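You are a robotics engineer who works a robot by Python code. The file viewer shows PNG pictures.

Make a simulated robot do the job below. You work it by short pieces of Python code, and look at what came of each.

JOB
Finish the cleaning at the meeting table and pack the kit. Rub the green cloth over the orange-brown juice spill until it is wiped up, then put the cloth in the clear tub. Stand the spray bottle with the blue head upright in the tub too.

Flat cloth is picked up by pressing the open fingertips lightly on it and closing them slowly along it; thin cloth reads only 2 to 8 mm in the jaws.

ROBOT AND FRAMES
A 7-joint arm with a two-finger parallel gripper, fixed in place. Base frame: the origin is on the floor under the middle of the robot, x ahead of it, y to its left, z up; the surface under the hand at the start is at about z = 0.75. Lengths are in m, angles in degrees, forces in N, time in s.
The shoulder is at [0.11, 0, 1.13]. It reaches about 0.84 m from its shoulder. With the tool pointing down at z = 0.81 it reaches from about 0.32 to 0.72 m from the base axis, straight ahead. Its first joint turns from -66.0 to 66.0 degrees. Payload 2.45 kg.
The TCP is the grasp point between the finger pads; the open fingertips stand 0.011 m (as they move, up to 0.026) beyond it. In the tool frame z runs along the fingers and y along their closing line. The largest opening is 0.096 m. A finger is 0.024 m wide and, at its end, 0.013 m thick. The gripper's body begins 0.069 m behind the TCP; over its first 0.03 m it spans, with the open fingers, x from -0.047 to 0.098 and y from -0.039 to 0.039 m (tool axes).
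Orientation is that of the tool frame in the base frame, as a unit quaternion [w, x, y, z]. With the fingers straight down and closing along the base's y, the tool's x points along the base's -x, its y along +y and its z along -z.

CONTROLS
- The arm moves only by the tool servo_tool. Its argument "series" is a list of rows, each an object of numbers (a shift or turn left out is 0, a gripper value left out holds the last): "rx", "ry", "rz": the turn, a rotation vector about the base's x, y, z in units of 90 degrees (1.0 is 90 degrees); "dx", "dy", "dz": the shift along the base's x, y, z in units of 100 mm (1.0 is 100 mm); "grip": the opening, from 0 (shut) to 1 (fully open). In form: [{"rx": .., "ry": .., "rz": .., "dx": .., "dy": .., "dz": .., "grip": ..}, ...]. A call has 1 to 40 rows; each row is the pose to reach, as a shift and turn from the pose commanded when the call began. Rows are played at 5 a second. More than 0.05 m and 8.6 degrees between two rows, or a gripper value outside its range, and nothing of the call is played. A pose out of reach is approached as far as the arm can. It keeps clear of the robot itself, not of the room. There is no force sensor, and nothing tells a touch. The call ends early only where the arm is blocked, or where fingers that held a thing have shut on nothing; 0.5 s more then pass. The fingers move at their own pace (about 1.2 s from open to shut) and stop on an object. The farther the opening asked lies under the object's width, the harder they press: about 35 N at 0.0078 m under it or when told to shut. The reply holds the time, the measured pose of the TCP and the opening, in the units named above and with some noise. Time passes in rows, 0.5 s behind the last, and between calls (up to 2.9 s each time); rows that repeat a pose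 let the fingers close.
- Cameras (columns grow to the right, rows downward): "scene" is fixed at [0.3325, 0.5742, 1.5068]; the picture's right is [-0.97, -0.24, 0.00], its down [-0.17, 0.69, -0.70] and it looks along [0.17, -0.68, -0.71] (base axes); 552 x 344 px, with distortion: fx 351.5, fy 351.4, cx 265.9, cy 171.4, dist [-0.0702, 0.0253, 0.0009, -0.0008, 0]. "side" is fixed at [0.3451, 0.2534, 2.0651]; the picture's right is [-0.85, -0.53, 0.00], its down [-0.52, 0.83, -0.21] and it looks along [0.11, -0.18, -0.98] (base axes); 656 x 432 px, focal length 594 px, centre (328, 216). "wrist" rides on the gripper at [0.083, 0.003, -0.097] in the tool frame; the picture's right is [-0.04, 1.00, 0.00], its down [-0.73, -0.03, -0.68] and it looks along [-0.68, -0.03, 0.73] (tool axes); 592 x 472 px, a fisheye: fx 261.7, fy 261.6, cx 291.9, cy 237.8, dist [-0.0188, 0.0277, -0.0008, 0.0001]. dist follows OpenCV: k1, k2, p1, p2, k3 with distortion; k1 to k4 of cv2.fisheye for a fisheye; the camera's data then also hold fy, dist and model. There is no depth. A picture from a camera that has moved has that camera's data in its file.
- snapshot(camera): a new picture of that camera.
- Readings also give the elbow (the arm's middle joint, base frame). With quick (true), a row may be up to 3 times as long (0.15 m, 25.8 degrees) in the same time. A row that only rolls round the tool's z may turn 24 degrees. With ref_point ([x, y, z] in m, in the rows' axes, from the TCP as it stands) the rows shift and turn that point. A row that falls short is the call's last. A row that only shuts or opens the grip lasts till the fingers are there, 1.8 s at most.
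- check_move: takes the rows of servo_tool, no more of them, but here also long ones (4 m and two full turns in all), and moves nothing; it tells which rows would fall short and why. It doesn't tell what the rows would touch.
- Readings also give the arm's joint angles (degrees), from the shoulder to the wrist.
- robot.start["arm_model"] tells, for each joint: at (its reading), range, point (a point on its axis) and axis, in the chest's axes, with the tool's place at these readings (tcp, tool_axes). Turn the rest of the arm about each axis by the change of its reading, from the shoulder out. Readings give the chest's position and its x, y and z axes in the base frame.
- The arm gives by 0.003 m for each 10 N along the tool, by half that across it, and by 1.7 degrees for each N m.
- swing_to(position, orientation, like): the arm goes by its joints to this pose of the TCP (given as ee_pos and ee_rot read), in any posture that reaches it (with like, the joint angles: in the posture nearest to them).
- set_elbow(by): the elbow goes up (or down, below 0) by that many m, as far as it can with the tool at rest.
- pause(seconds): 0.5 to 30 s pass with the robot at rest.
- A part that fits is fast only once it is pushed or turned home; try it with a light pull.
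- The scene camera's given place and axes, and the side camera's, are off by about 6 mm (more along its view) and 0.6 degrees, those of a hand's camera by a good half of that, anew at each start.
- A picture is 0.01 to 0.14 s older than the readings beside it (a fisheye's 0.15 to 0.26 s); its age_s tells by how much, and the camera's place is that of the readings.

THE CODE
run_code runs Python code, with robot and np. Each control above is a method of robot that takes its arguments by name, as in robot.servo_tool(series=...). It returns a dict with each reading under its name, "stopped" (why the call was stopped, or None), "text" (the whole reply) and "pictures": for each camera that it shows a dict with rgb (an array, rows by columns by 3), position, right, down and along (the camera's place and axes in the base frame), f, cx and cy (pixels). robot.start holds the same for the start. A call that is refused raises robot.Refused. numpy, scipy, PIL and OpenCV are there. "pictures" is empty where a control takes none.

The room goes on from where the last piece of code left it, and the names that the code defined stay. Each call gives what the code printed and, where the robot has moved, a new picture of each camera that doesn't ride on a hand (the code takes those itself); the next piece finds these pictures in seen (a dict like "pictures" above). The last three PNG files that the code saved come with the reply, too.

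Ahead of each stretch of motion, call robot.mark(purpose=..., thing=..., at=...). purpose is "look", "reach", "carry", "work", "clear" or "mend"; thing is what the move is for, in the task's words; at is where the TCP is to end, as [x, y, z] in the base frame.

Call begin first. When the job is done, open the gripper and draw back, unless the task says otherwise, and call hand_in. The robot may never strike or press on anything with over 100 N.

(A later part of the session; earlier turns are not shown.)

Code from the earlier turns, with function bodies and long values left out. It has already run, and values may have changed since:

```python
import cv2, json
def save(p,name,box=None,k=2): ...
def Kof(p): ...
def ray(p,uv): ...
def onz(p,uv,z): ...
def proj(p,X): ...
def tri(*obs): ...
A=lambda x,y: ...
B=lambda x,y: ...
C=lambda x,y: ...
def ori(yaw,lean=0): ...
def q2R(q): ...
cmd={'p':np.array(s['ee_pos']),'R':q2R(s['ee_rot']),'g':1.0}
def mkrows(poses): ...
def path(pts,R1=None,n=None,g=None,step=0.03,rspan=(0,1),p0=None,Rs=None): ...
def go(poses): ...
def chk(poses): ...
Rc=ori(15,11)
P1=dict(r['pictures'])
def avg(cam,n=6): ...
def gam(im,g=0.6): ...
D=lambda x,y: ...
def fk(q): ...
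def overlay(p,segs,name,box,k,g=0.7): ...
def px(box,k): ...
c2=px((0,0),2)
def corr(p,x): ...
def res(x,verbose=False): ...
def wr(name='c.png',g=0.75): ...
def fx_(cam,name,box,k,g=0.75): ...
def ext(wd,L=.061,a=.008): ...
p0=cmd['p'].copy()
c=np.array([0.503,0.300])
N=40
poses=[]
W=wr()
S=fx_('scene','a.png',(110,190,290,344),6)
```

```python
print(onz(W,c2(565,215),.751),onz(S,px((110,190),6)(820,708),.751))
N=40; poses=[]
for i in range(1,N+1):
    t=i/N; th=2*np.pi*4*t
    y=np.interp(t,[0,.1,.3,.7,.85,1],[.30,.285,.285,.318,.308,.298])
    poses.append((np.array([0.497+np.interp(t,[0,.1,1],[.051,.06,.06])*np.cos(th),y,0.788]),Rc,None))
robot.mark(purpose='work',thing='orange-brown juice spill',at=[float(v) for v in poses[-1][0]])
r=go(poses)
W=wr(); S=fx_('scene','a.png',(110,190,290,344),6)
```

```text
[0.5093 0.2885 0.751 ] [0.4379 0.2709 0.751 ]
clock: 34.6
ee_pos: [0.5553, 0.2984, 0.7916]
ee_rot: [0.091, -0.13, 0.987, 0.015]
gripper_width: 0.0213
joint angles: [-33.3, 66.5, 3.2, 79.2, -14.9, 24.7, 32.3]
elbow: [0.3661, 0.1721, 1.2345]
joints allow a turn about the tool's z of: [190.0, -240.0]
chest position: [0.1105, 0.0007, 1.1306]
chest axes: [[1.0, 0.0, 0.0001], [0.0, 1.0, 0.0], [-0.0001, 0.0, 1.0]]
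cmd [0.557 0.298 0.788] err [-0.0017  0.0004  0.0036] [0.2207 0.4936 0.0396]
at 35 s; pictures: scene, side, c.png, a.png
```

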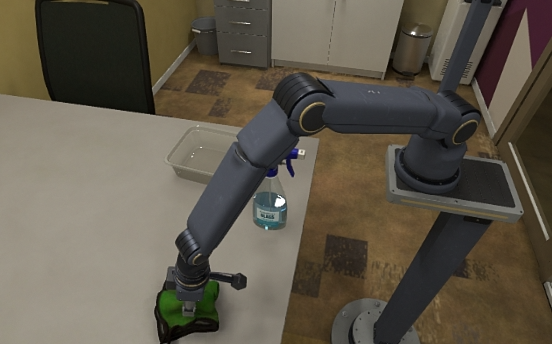

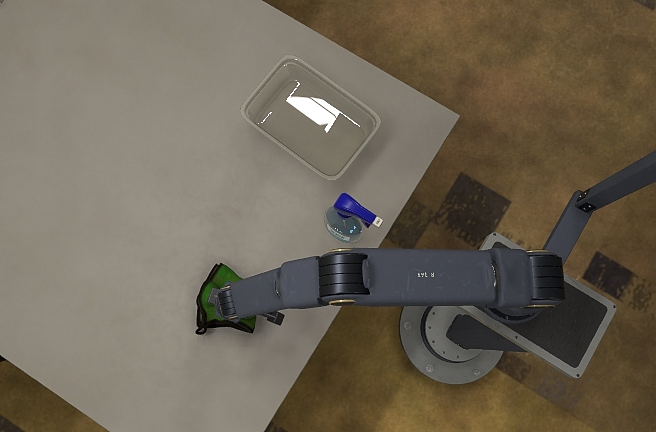

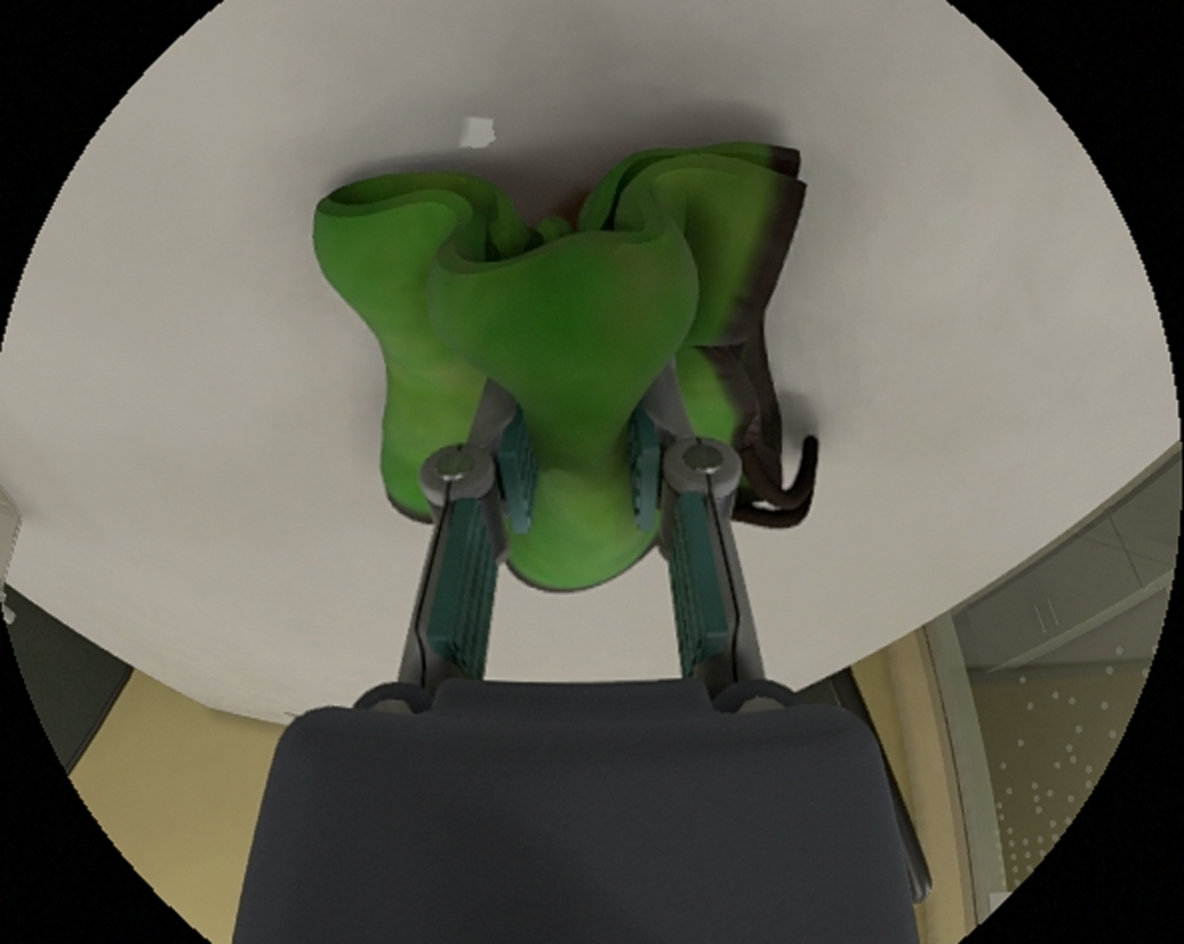

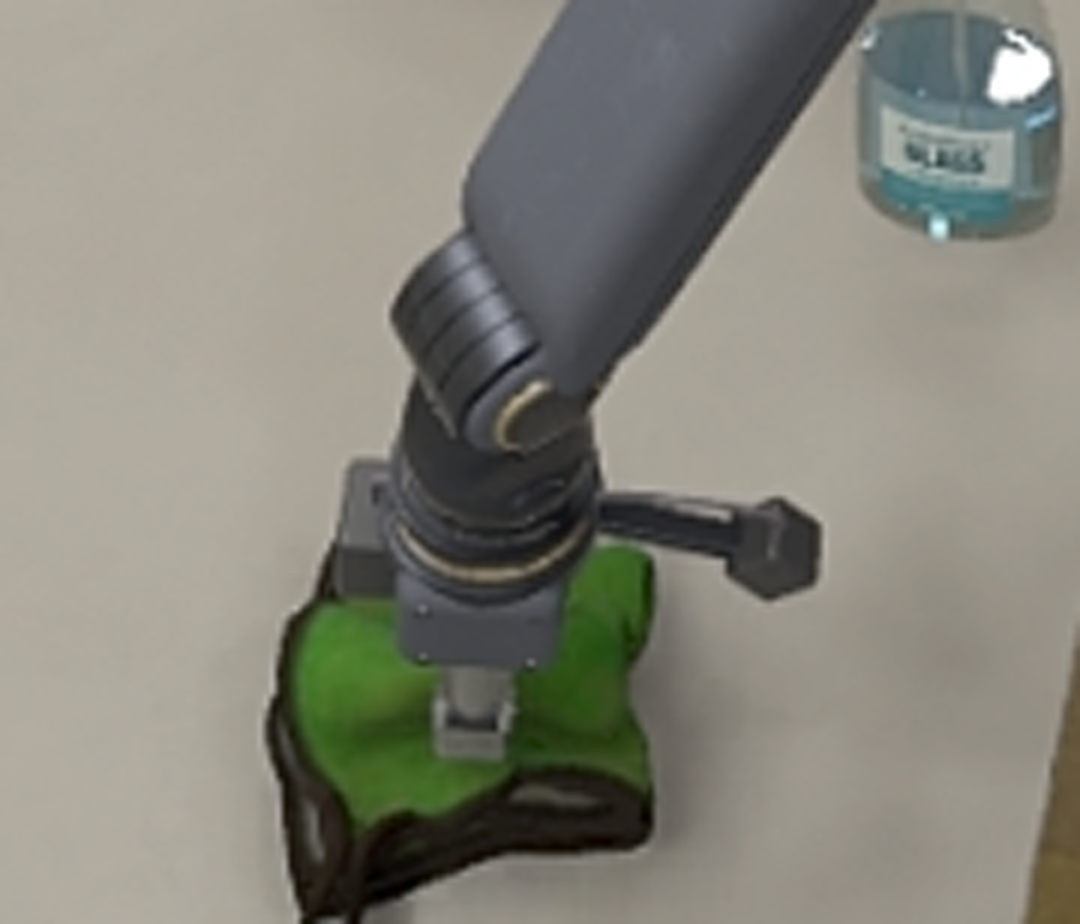

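```python
N=30; poses=[]
for i in range(1,N+1):
    t=i/N; th=2*np.pi*3*t
    cx=np.interp(t,[0,.3,1],[.515,.52,.545]); rx=np.interp(t,[0,.3,1],[.042,.05,.05]); ry=np.interp(t,[0,.5,1],[.02,.03,.015])
    poses.append((np.array([cx+rx*np.cos(th),0.30+ry*np.sin(th),0.788]),Rc,None))
robot.mark(purpose='work',thing='orange-brown juice spill',at=[float(v) for v in poses[-1][0]])
r=go(poses)
W=wr('b.png')
robot.mark(purpose='carry',thing='green cloth',at=[0.65,0.22,0.88])
r=go(path([(0.605,0.288,0.825),(0.65,0.22,0.88)],ori(12,11),n=6))
W=wr(); S=fx_('scene','a.png',(110,190,290,344),6)
```

```text
clock: 41.3
ee_pos: [0.5935, 0.3003, 0.7909]
ee_rot: [0.093, -0.13, 0.987, 0.013]
gripper_width: 0.0213
joint angles: [-29.1, 71.0, 7.0, 68.2, -18.2, 31.7, 30.5]
elbow: [0.3788, 0.1583, 1.2082]
joints allow a turn about the tool's z of: [180.0, -230.0]
chest position: [0.1105, 0.0007, 1.1306]
chest axes: [[1.0, 0.0, 0.0001], [0.0, 1.0, 0.0001], [-0.0001, -0.0001, 1.0]]
cmd [0.595 0.3   0.788] err [-0.0015  0.0003  0.0029] [0.0242 0.2376 0.0149]
clock: 42.9
ee_pos: [0.6512, 0.2202, 0.8792]
ee_rot: [0.096, -0.107, 0.99, 0.011]
gripper_width: 0.0213
joint angles: [-16.5, 61.9, 11.9, 68.3, -18.8, 40.7, 22.2]
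elbow: [0.3905, 0.0913, 1.2559]
joints allow a turn about the tool's z of: [190.0, -220.0]
chest position: [0.1106, 0.0008, 1.1306]
chest axes: [[1.0, 0.0, 0.0], [0.0, 1.0, 0.0], [0.0, 0.0, 1.0]]
cmd [0.65 0.22 0.88] err [ 0.0012  0.0002 -0.0008] [ 0.0871 -0.0681  0.3441]
at 44 s; pictures: scene, side, b.png, c.png, a.png
```

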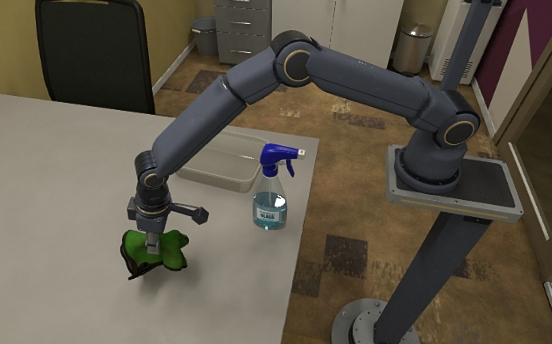

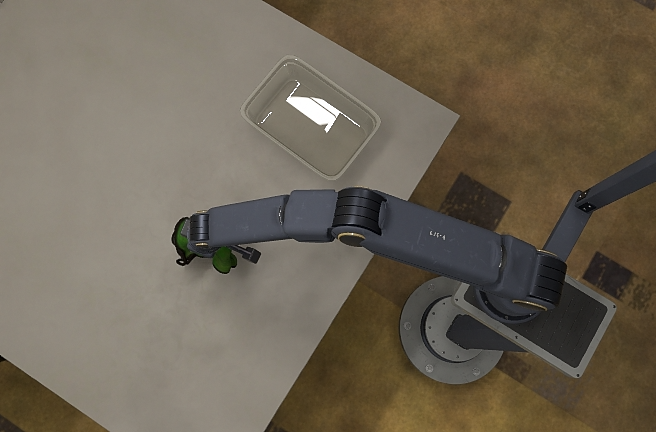

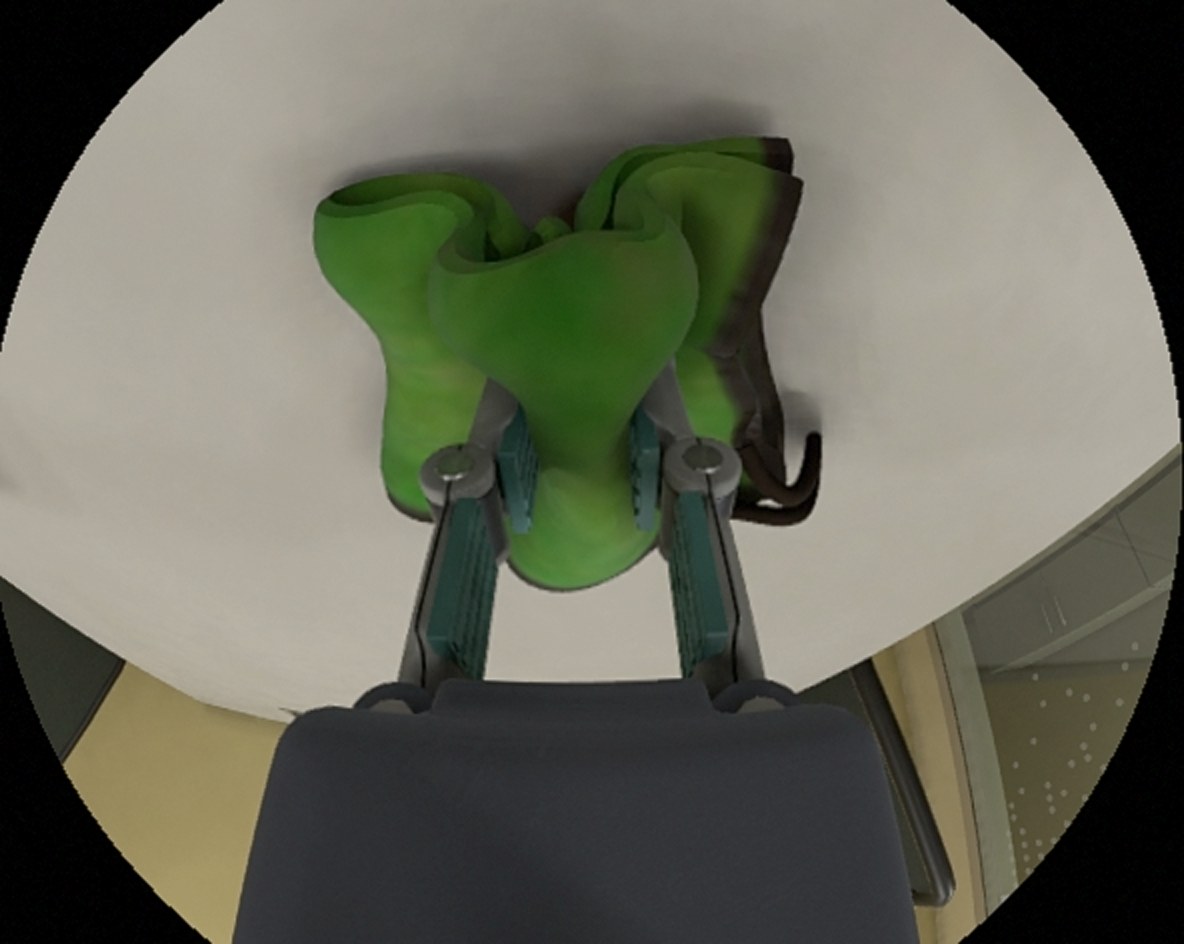

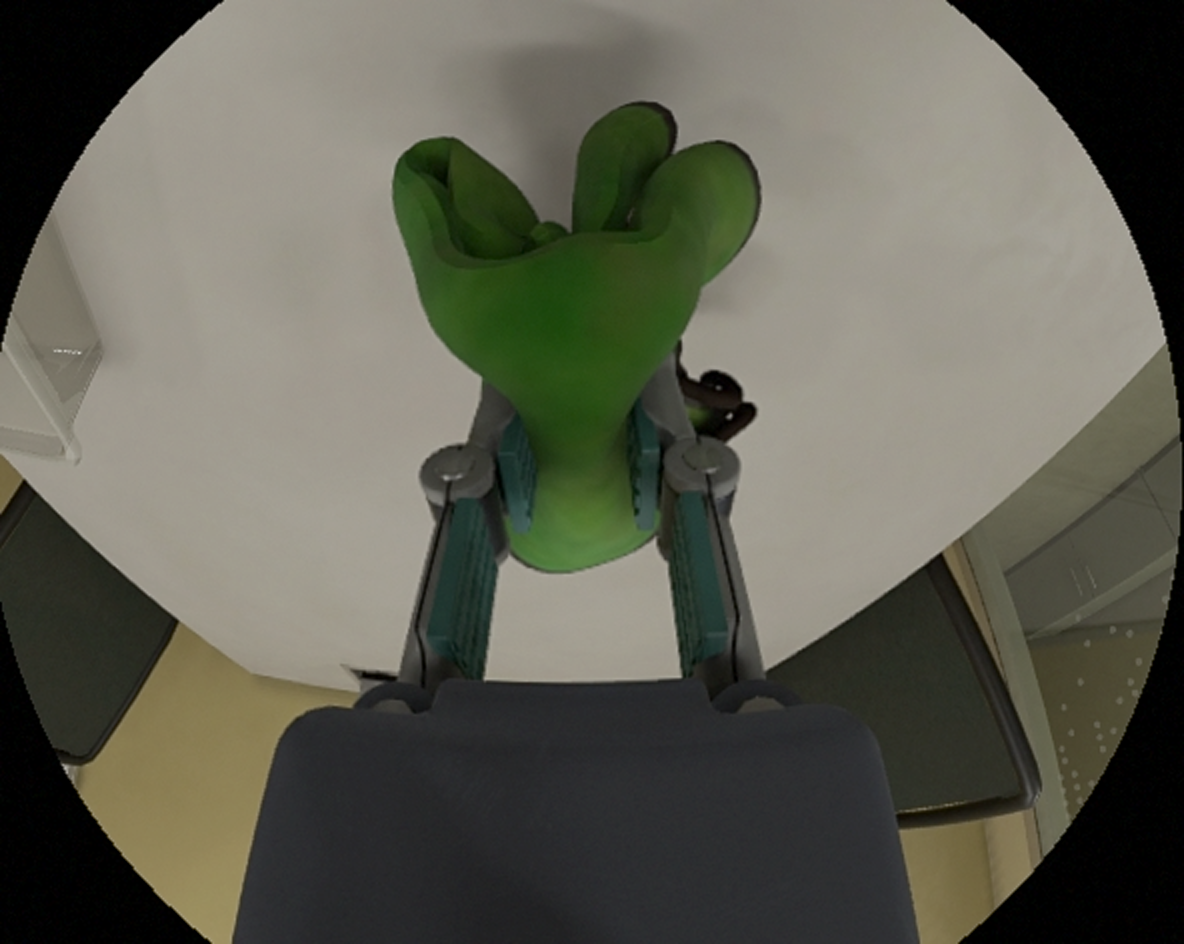

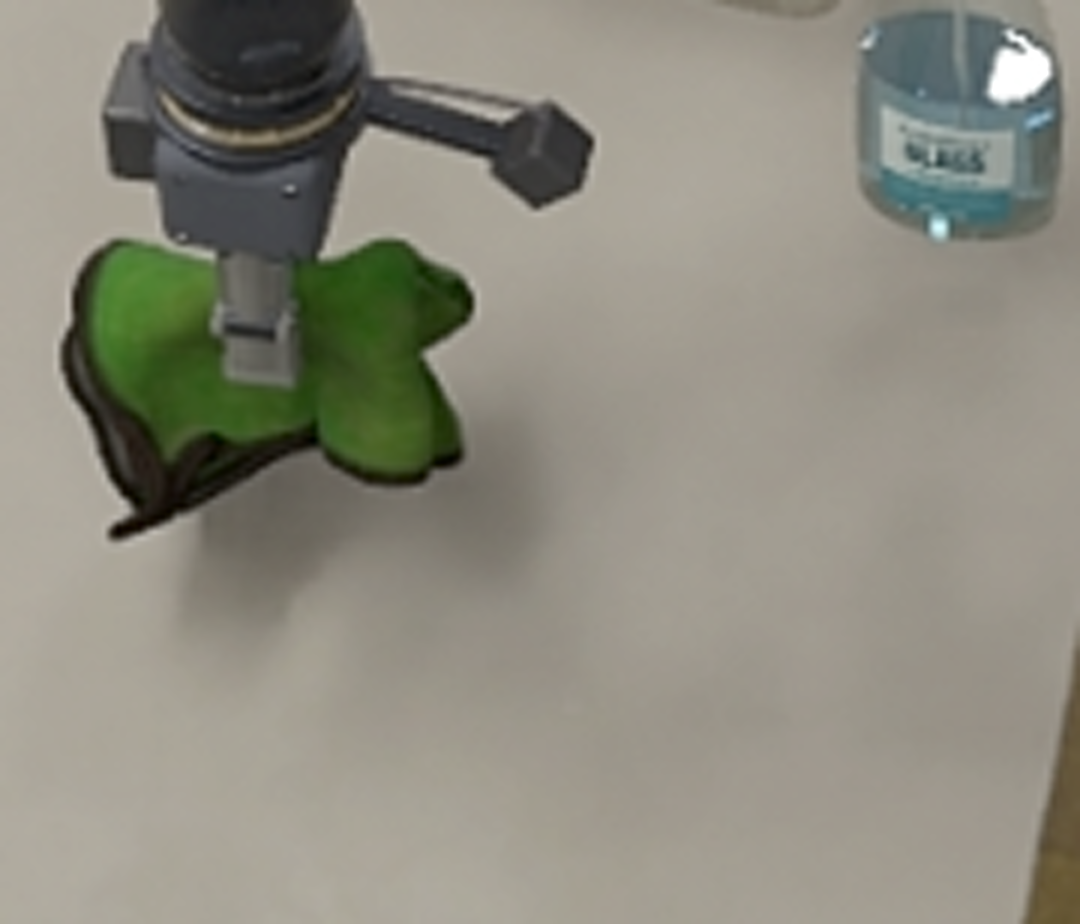

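```python
def resid(cam,ref,box,name,k):
    p=avg(cam,16); outs=[]
    for im in (ref['rgb'],p['rgb']):
        a=cv2.GaussianBlur(im.astype(float),(0,0),1)[box[1]:box[3],box[0]:box[2]]
        d=(a[...,0]-a[...,2])/a.mean(2); d=d-np.median(d)
        l=a.mean(2); l=l-np.median(l)
        outs.append(np.vstack([np.clip(128+d*1500,0,255),np.clip(128+l*6,0,255)]))
    save(np.hstack(outs).astype(np.uint8),name,None,k)
resid('scene',P1['scene'],(130,255,290,344),'a.png',4)
resid('side',P1['side'],(180,260,320,380),'b.png',4)
a6=px((110,190),6)
print(tri((S,a6(115,535)),(W,c2(715,372))),tri((S,a6(445,465)),(W,c2(645,103))),tri((S,a6(470,300)),(W,c2(430,140))))
```

```text
(array([0.701 , 0.2871, 0.7921]), [0.0035, 0.0035]) (array([0.5933, 0.2296, 0.7941]), [0.0014, 0.0014]) (array([0.6046, 0.1713, 0.8169]), [0.0007, 0.0007])
at 44 s; pictures: a.png, b.png
```

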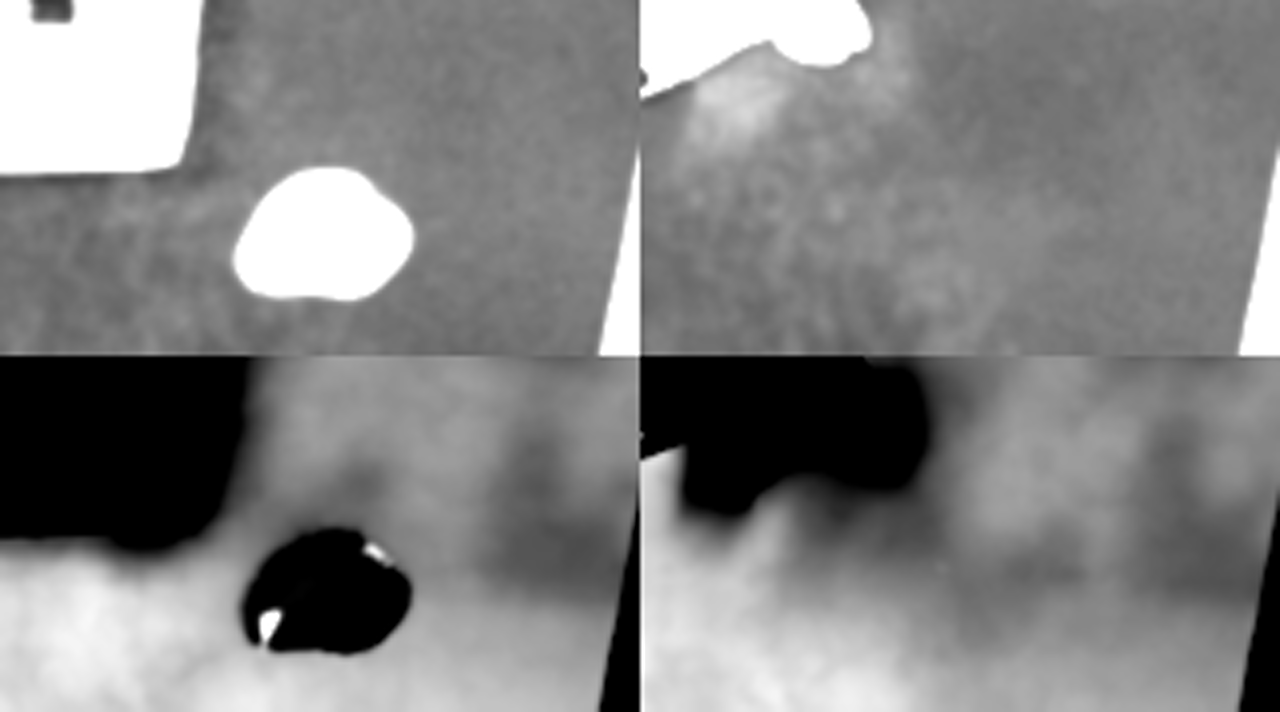

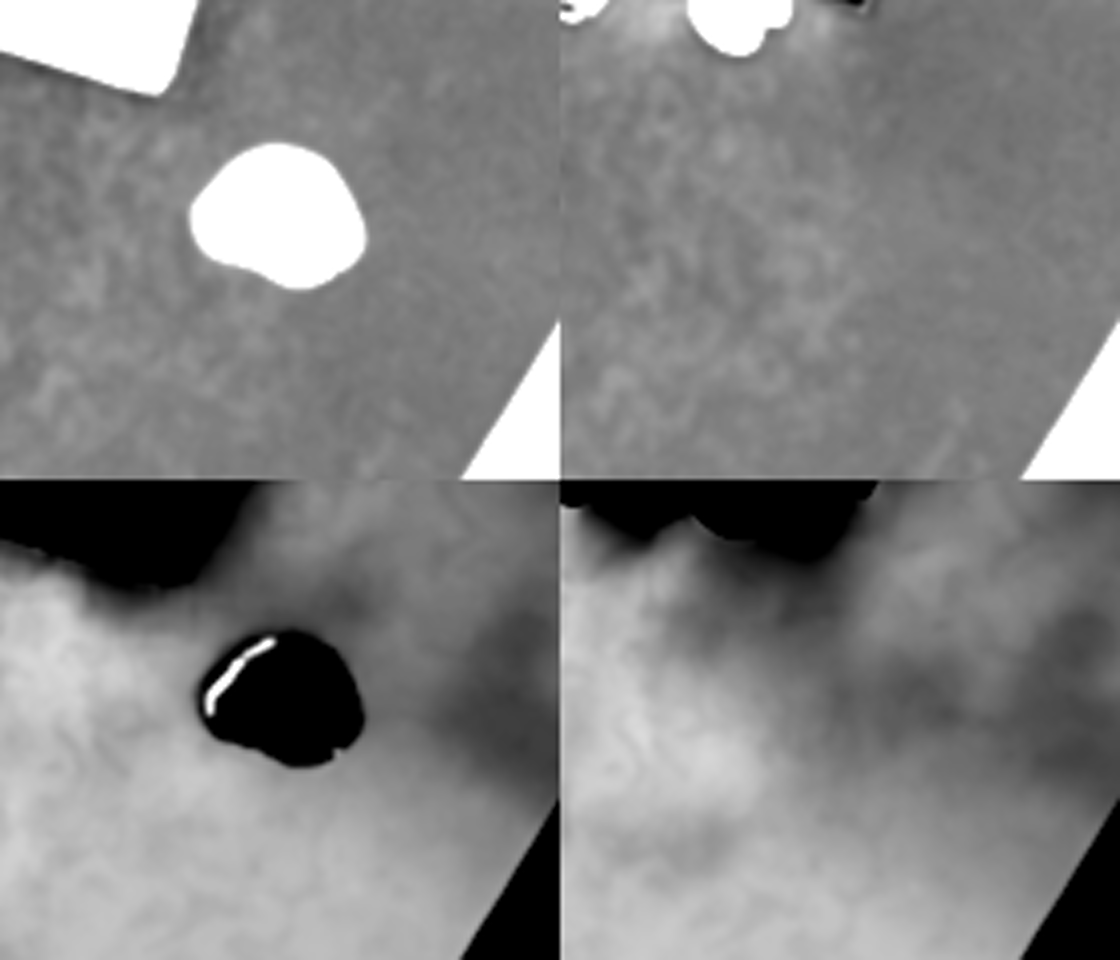

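```python
Rt=ori(-5.3,9)
robot.mark(purpose='carry',thing='green cloth',at=[0.68,-0.14,0.80])
r=go(path([(0.675,0.12,0.94),(0.68,-0.02,0.958),(0.678,-0.11,0.95),(0.678,-0.14,0.92)],Rt,n=14))
W=wr(); S=fx_('scene','a.png',(130,60,310,210),6); Sd=fx_('side','b.png',(220,30,400,200),6)
```

```text
clock: 46.8
ee_pos: [0.6764, -0.1393, 0.9196]
ee_rot: [0.079, 0.045, 0.996, -0.002]
gripper_width: 0.0198
joint angles: [20.6, 58.5, 11.7, 66.2, -11.1, 47.3, -2.9]
elbow: [0.3832, -0.0953, 1.2772]
joints allow a turn about the tool's z of: [210.0, -190.0]
chest position: [0.1106, 0.0008, 1.1306]
chest axes: [[1.0, 0.0, 0.0], [0.0, 1.0, 0.0], [0.0, 0.0, 1.0]]
cmd [ 0.678 -0.14   0.92 ] err [-0.0016  0.0007 -0.0004] [ 0.1727 -0.0781  0.1403]
at 48 s; pictures: scene, side, c.png, a.png, b.png
```

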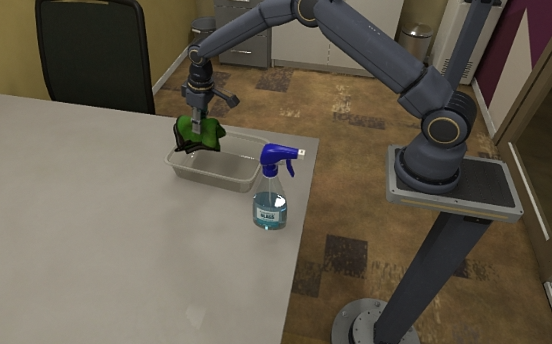

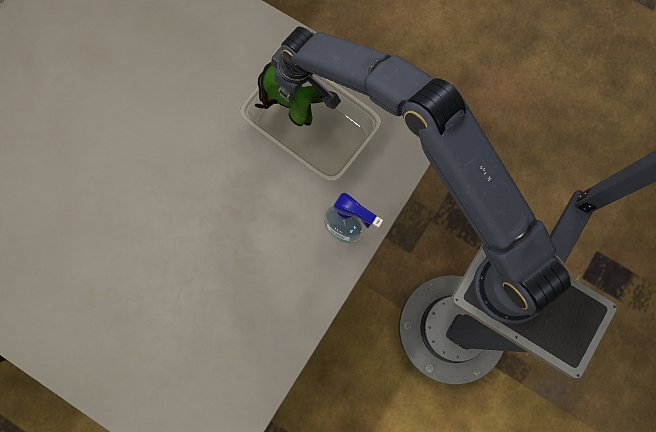

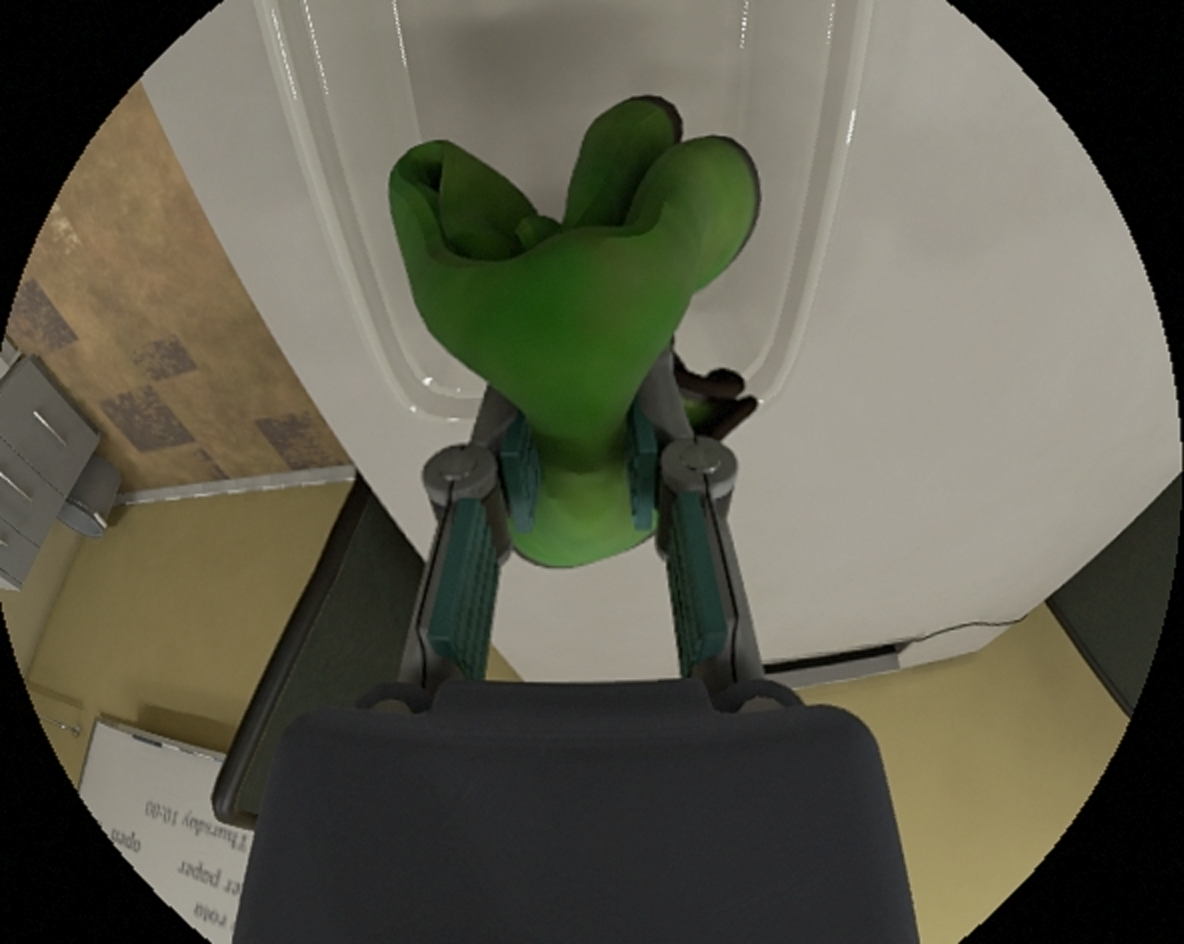

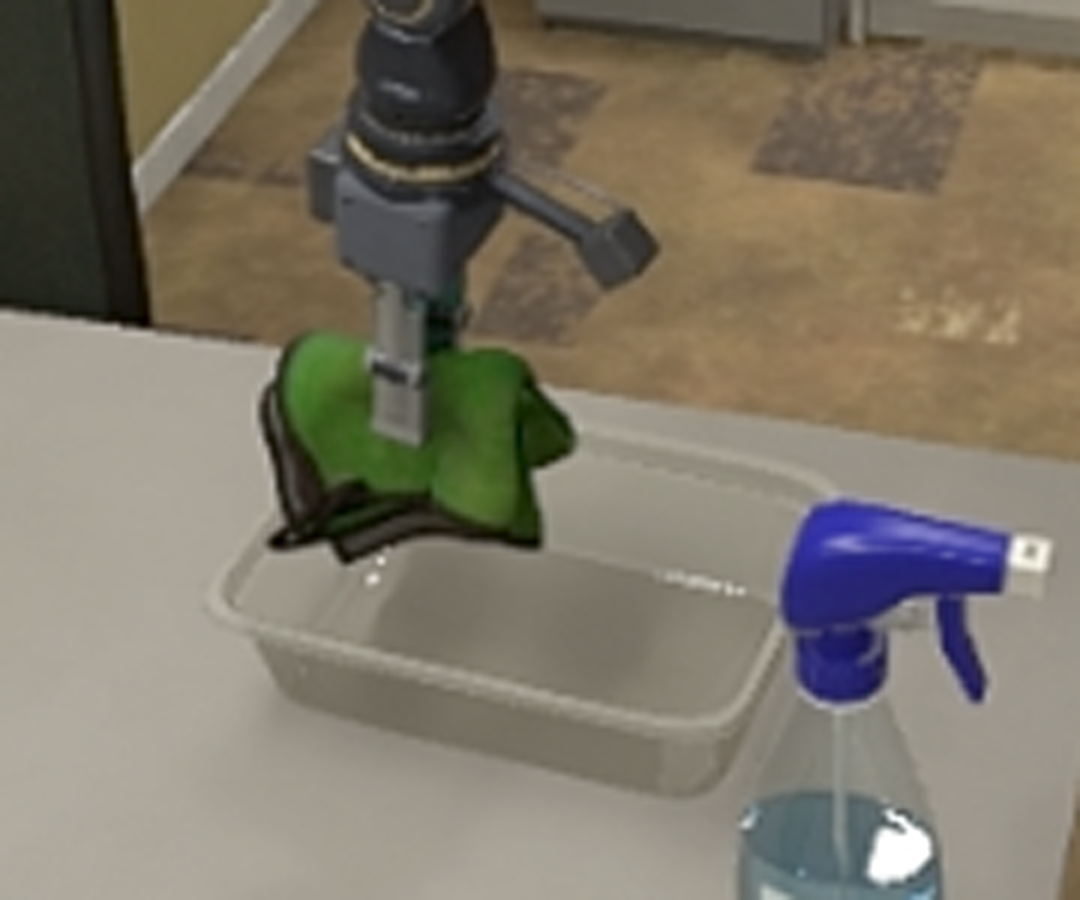

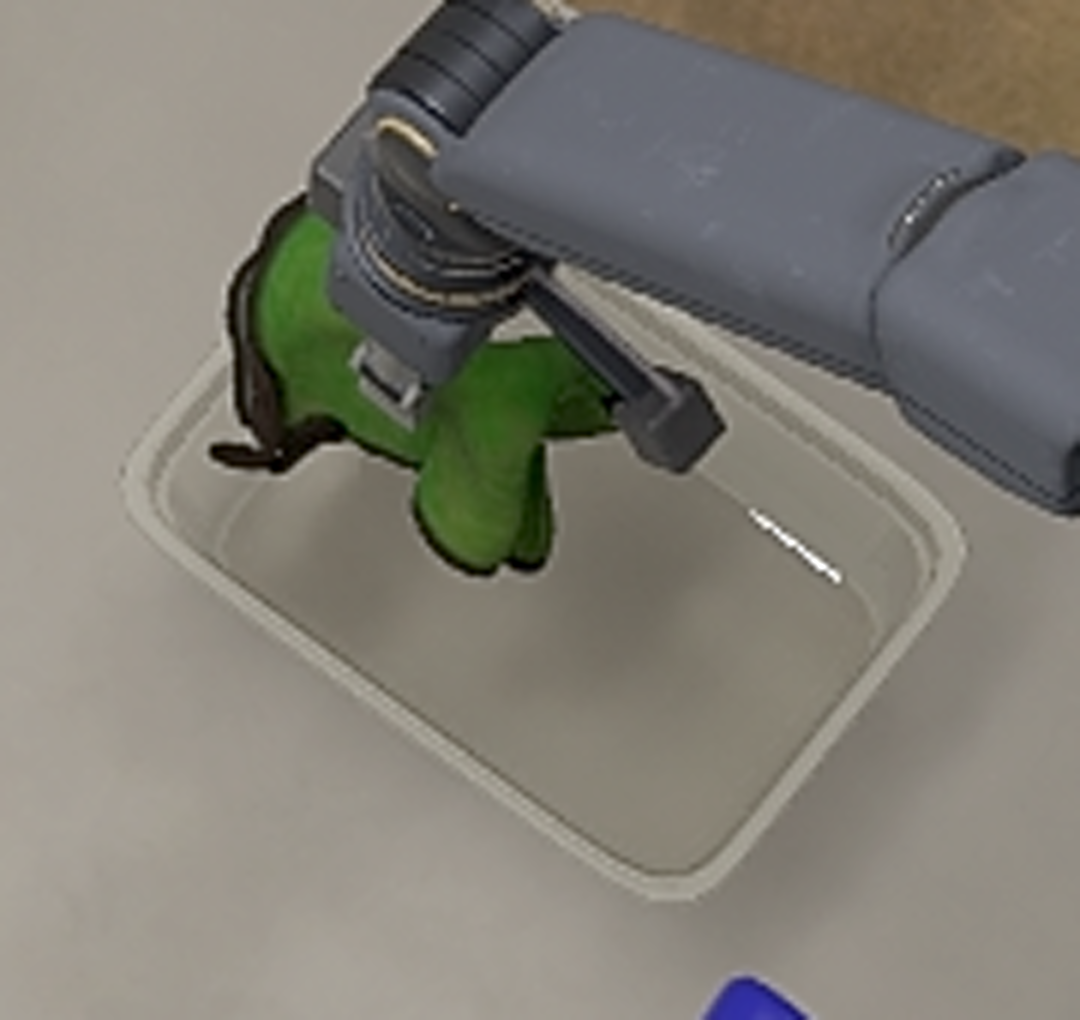

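```python
a6=px((130,60),6); b6=px((220,30),6)
print('loop',tri((S,a6(270,545)),(Sd,b6(212,452)),(W,c2(752,402))))
print('far',tri((S,a6(262,400)),(Sd,b6(230,290))))
print('near',tri((S,a6(573,435)),(Sd,b6(620,420)),(W,c2(435,142))),tri((S,a6(535,545)),(Sd,b6(535,568)),(W,c2(650,98))))
print('rim in',[onz(Sd,b6(*uv),.823)[:2] for uv in [(158,480),(225,375),(200,550),(620,858),(720,850),(930,580),(900,490),(600,285)]])
print('rim w',[onz(W,c2(*uv),.823)[:2] for uv in [(275,20),(380,350),(460,415),(800,310),(852,20)]])
print('floor w',[onz(W,c2(*uv),.754)[:2] for uv in [(395,10),(418,130),(745,10),(738,120)]], [onz(Sd,b6(*uv),.754)[:2] for uv in [(220,545),(250,490),(755,513),(838,578),(876,630)]])
chk([(np.array([0.682,-0.142,0.805]),Rt,None)])
```

```text
loop (array([ 0.737 , -0.0774,  0.8524]), [0.0007, 0.0025, 0.0025])
far (array([ 0.7496, -0.119 ,  0.9042]), [0.0002, 0.0002])
near (array([ 0.6147, -0.1637,  0.8723]), [0.0002, 0.0012, 0.0011]) (array([ 0.617 , -0.109 ,  0.8473]), [0.0014, 0.0021, 0.0016])
rim in [array([ 0.7587, -0.0678]), array([ 0.7609, -0.1156]), array([ 0.7303, -0.0535]), array([ 0.536 , -0.0374]), array([ 0.507 , -0.0594]), array([ 0.4968, -0.1881]), array([ 0.5246, -0.212 ]), array([ 0.6622, -0.2209])]
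rim w [array([ 0.5654, -0.2201]), array([ 0.708 , -0.2313]), array([ 0.754 , -0.2071]), array([ 0.7108, -0.0493]), array([ 0.5926, -0.0408])]
floor w [array([ 0.573, -0.202]), array([ 0.6316, -0.2067]), array([ 0.594 , -0.0571]), array([ 0.6466, -0.0611])] [array([ 0.7468, -0.0762]), array([ 0.7495, -0.1013]), array([ 0.5778, -0.1992]), array([ 0.5363, -0.1939]), array([ 0.5127, -0.1838])]
every row is in reach
at 48 s; pictures: scene, side
```

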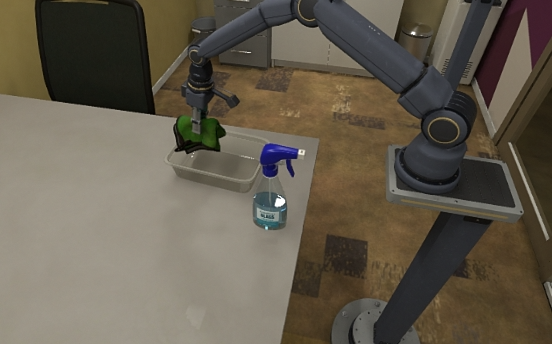

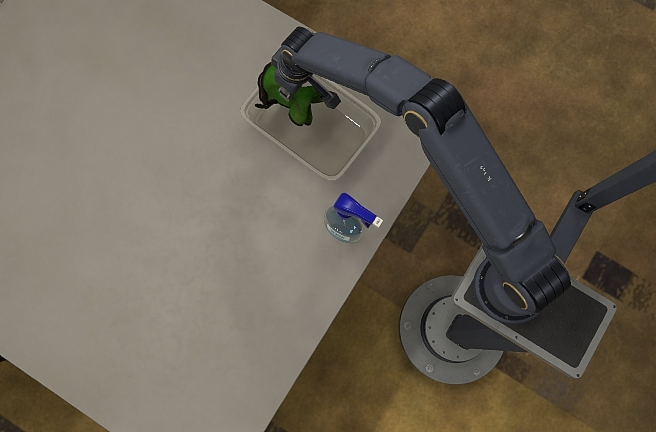

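```python
robot.mark(purpose='carry',thing='green cloth',at=[0.682,-0.141,0.803])
r=go(path([(0.678,-0.141,0.85),(0.682,-0.141,0.803)],n=8))
W=wr('b.png')
robot.mark(purpose='clear',thing='green cloth',at=[0.66,-0.135,0.92])
p0=cmd['p'].copy()
r=go([(p0,Rt,0.62)]+path([(0.675,-0.14,0.86),(0.66,-0.135,0.92)],n=6))
W=wr(); S=fx_('scene','a.png',(130,60,310,210),6)
```

```text
clock: 49.8
ee_pos: [0.6814, -0.14, 0.8033]
ee_rot: [0.082, 0.047, 0.996, -0.002]
gripper_width: 0.0198
joint angles: [19.2, 73.1, 9.9, 59.9, -11.8, 38.7, -2.9]
elbow: [0.4107, -0.1006, 1.1969]
joints allow a turn about the tool's z of: [210.0, -190.0]
chest position: [0.1105, 0.0008, 1.1306]
chest axes: [[1.0, 0.0, 0.0001], [0.0, 1.0, 0.0], [-0.0001, 0.0, 1.0]]
cmd [ 0.682 -0.141  0.803] err [-0.0006  0.001   0.0003] [ 0.1747 -0.4211 -0.0866]
clock: 52.4
ee_pos: [0.6586, -0.1344, 0.9209]
ee_rot: [0.079, 0.048, 0.996, -0.004]
gripper_width: 0.0592
joint angles: [21.3, 55.1, 12.4, 73.1, -12.4, 44.1, -1.3]
elbow: [0.3725, -0.0978, 1.2915]
joints allow a turn about the tool's z of: [210.0, -200.0]
chest position: [0.1106, 0.0008, 1.1306]
chest axes: [[1.0, 0.0, 0.0], [0.0, 1.0, 0.0], [0.0, 0.0, 1.0]]
cmd [ 0.66  -0.135  0.92 ] err [-0.0014  0.0006  0.0009] [-0.0286 -0.0688 -0.2199]
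at 52 s; pictures: scene, side, b.png, c.png, a.png
```

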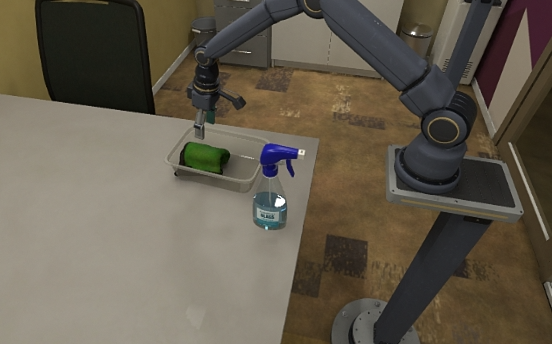

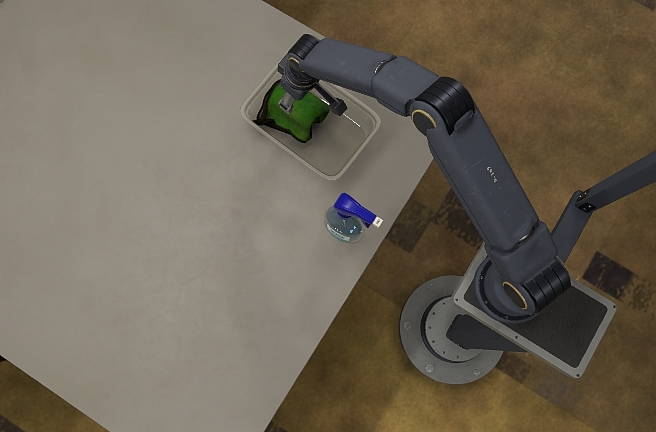

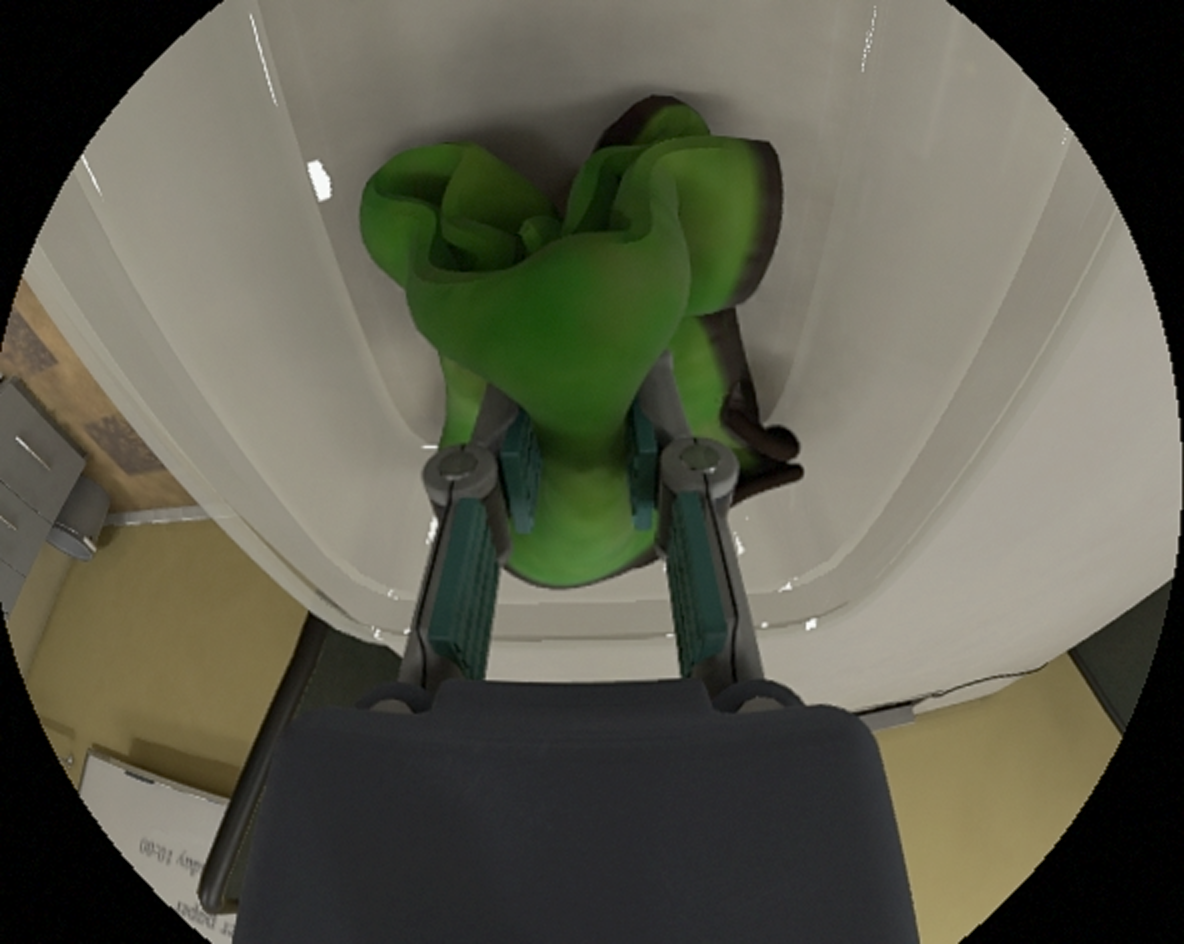

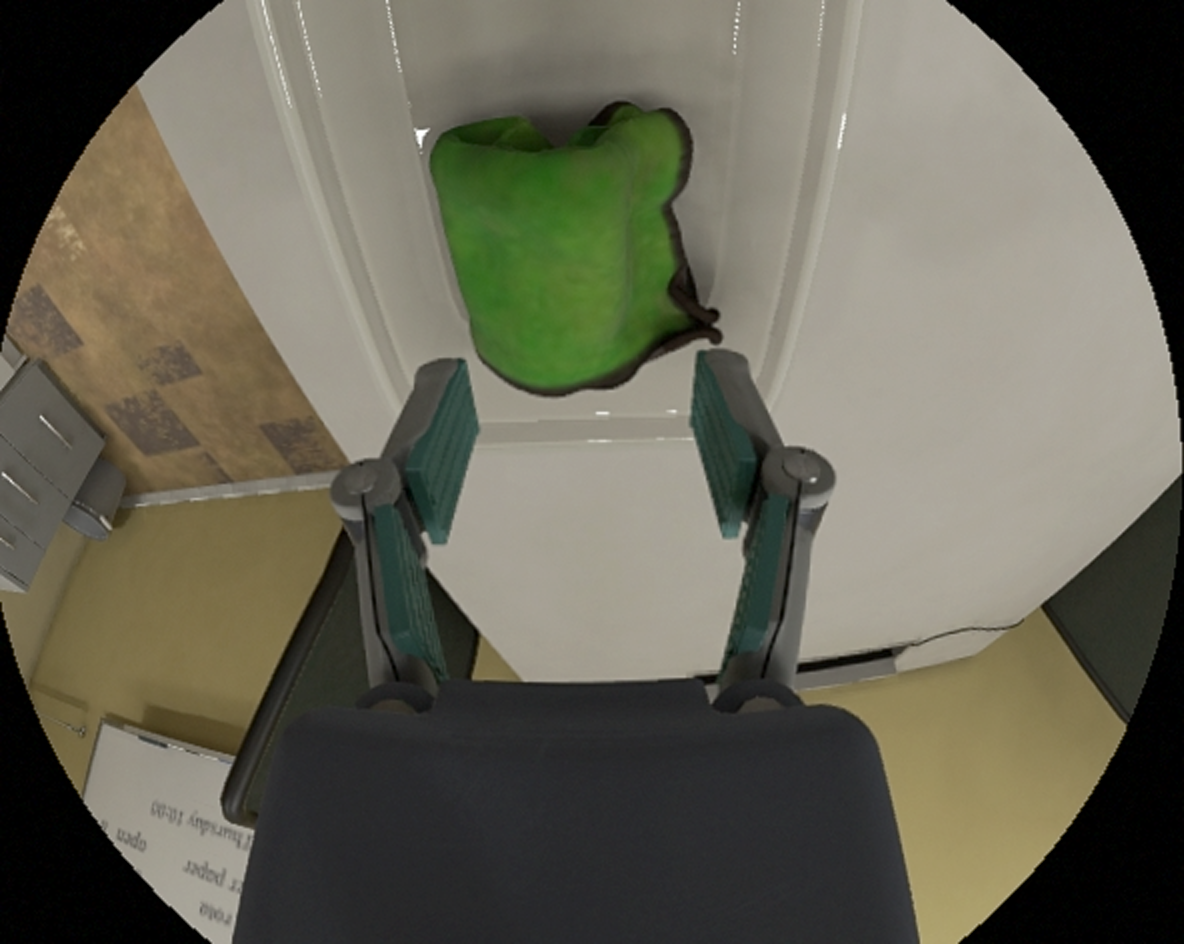

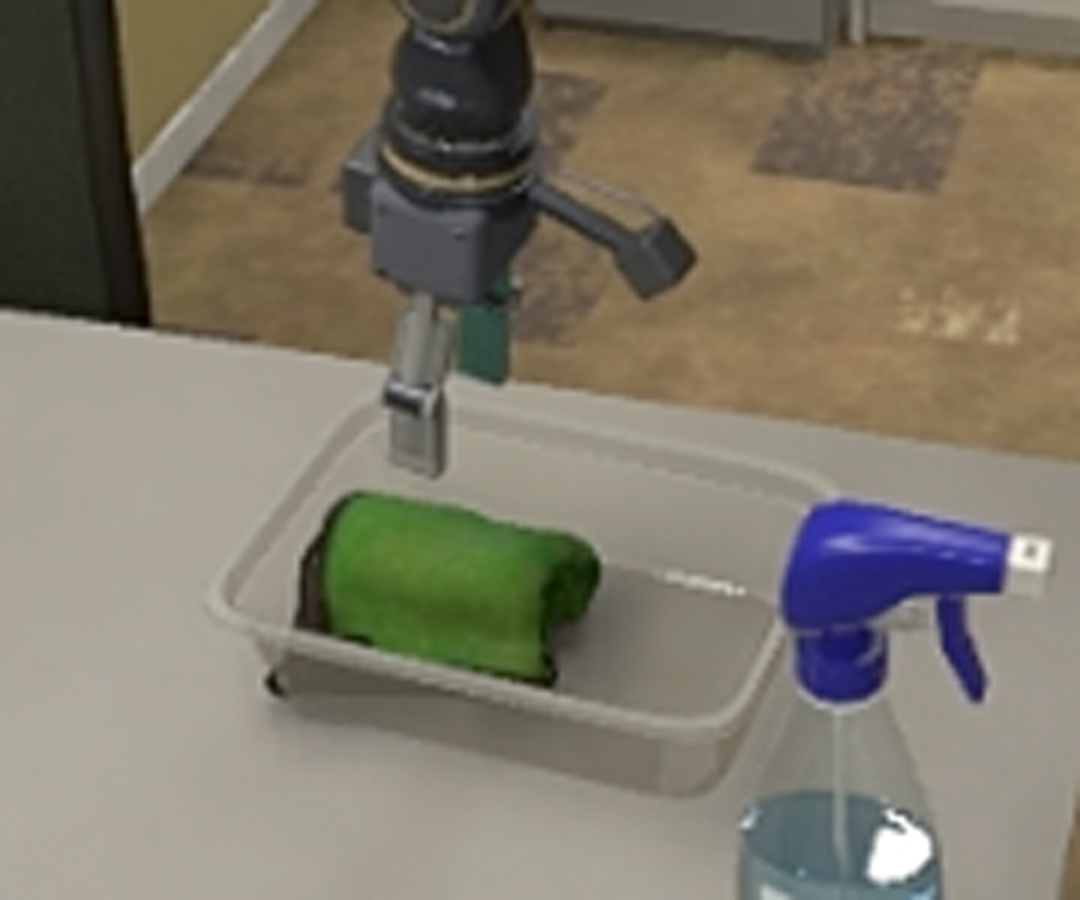

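```python
print('cloth near edge',[onz(W,c2(*uv),.765)[:2] for uv in [(450,128),(515,117),(620,101),(670,108)]])
S=fx_('scene','a.png',(240,130,320,240),10); Sd=fx_('side','b.png',(310,180,400,255),12)
a10=px((240,130),10); b12=px((310,180),12)
def ony(p,uv,y):
    o,d=ray(p,uv); return o+d*(y-o[1])/d[1]
print([ony(S,a6(*uv),.033)[[0,2]] for uv in [(782,600),(800,530),(840,503),(1003,560),(840,680),(798,665),(885,665),(950,600),(978,700),(900,600)]])
Sd2=fx_('side','c.png',(220,30,400,200),6)
```

```text
cloth near edge [array([ 0.6136, -0.1845]), array([ 0.6147, -0.1554]), array([ 0.6139, -0.11  ]), array([ 0.6189, -0.089 ])]
[array([0.4623, 0.9778]), array([0.4553, 1.0137]), array([0.4409, 1.0292]), array([0.3822, 1.0145]), array([0.44  , 0.9408]), array([0.4564, 0.9451]), array([0.4229, 0.9528]), array([0.4   , 0.9913]), array([0.387 , 0.9424]), array([0.4182, 0.9873])]
at 52 s; pictures: a.png, b.png, c.png
```

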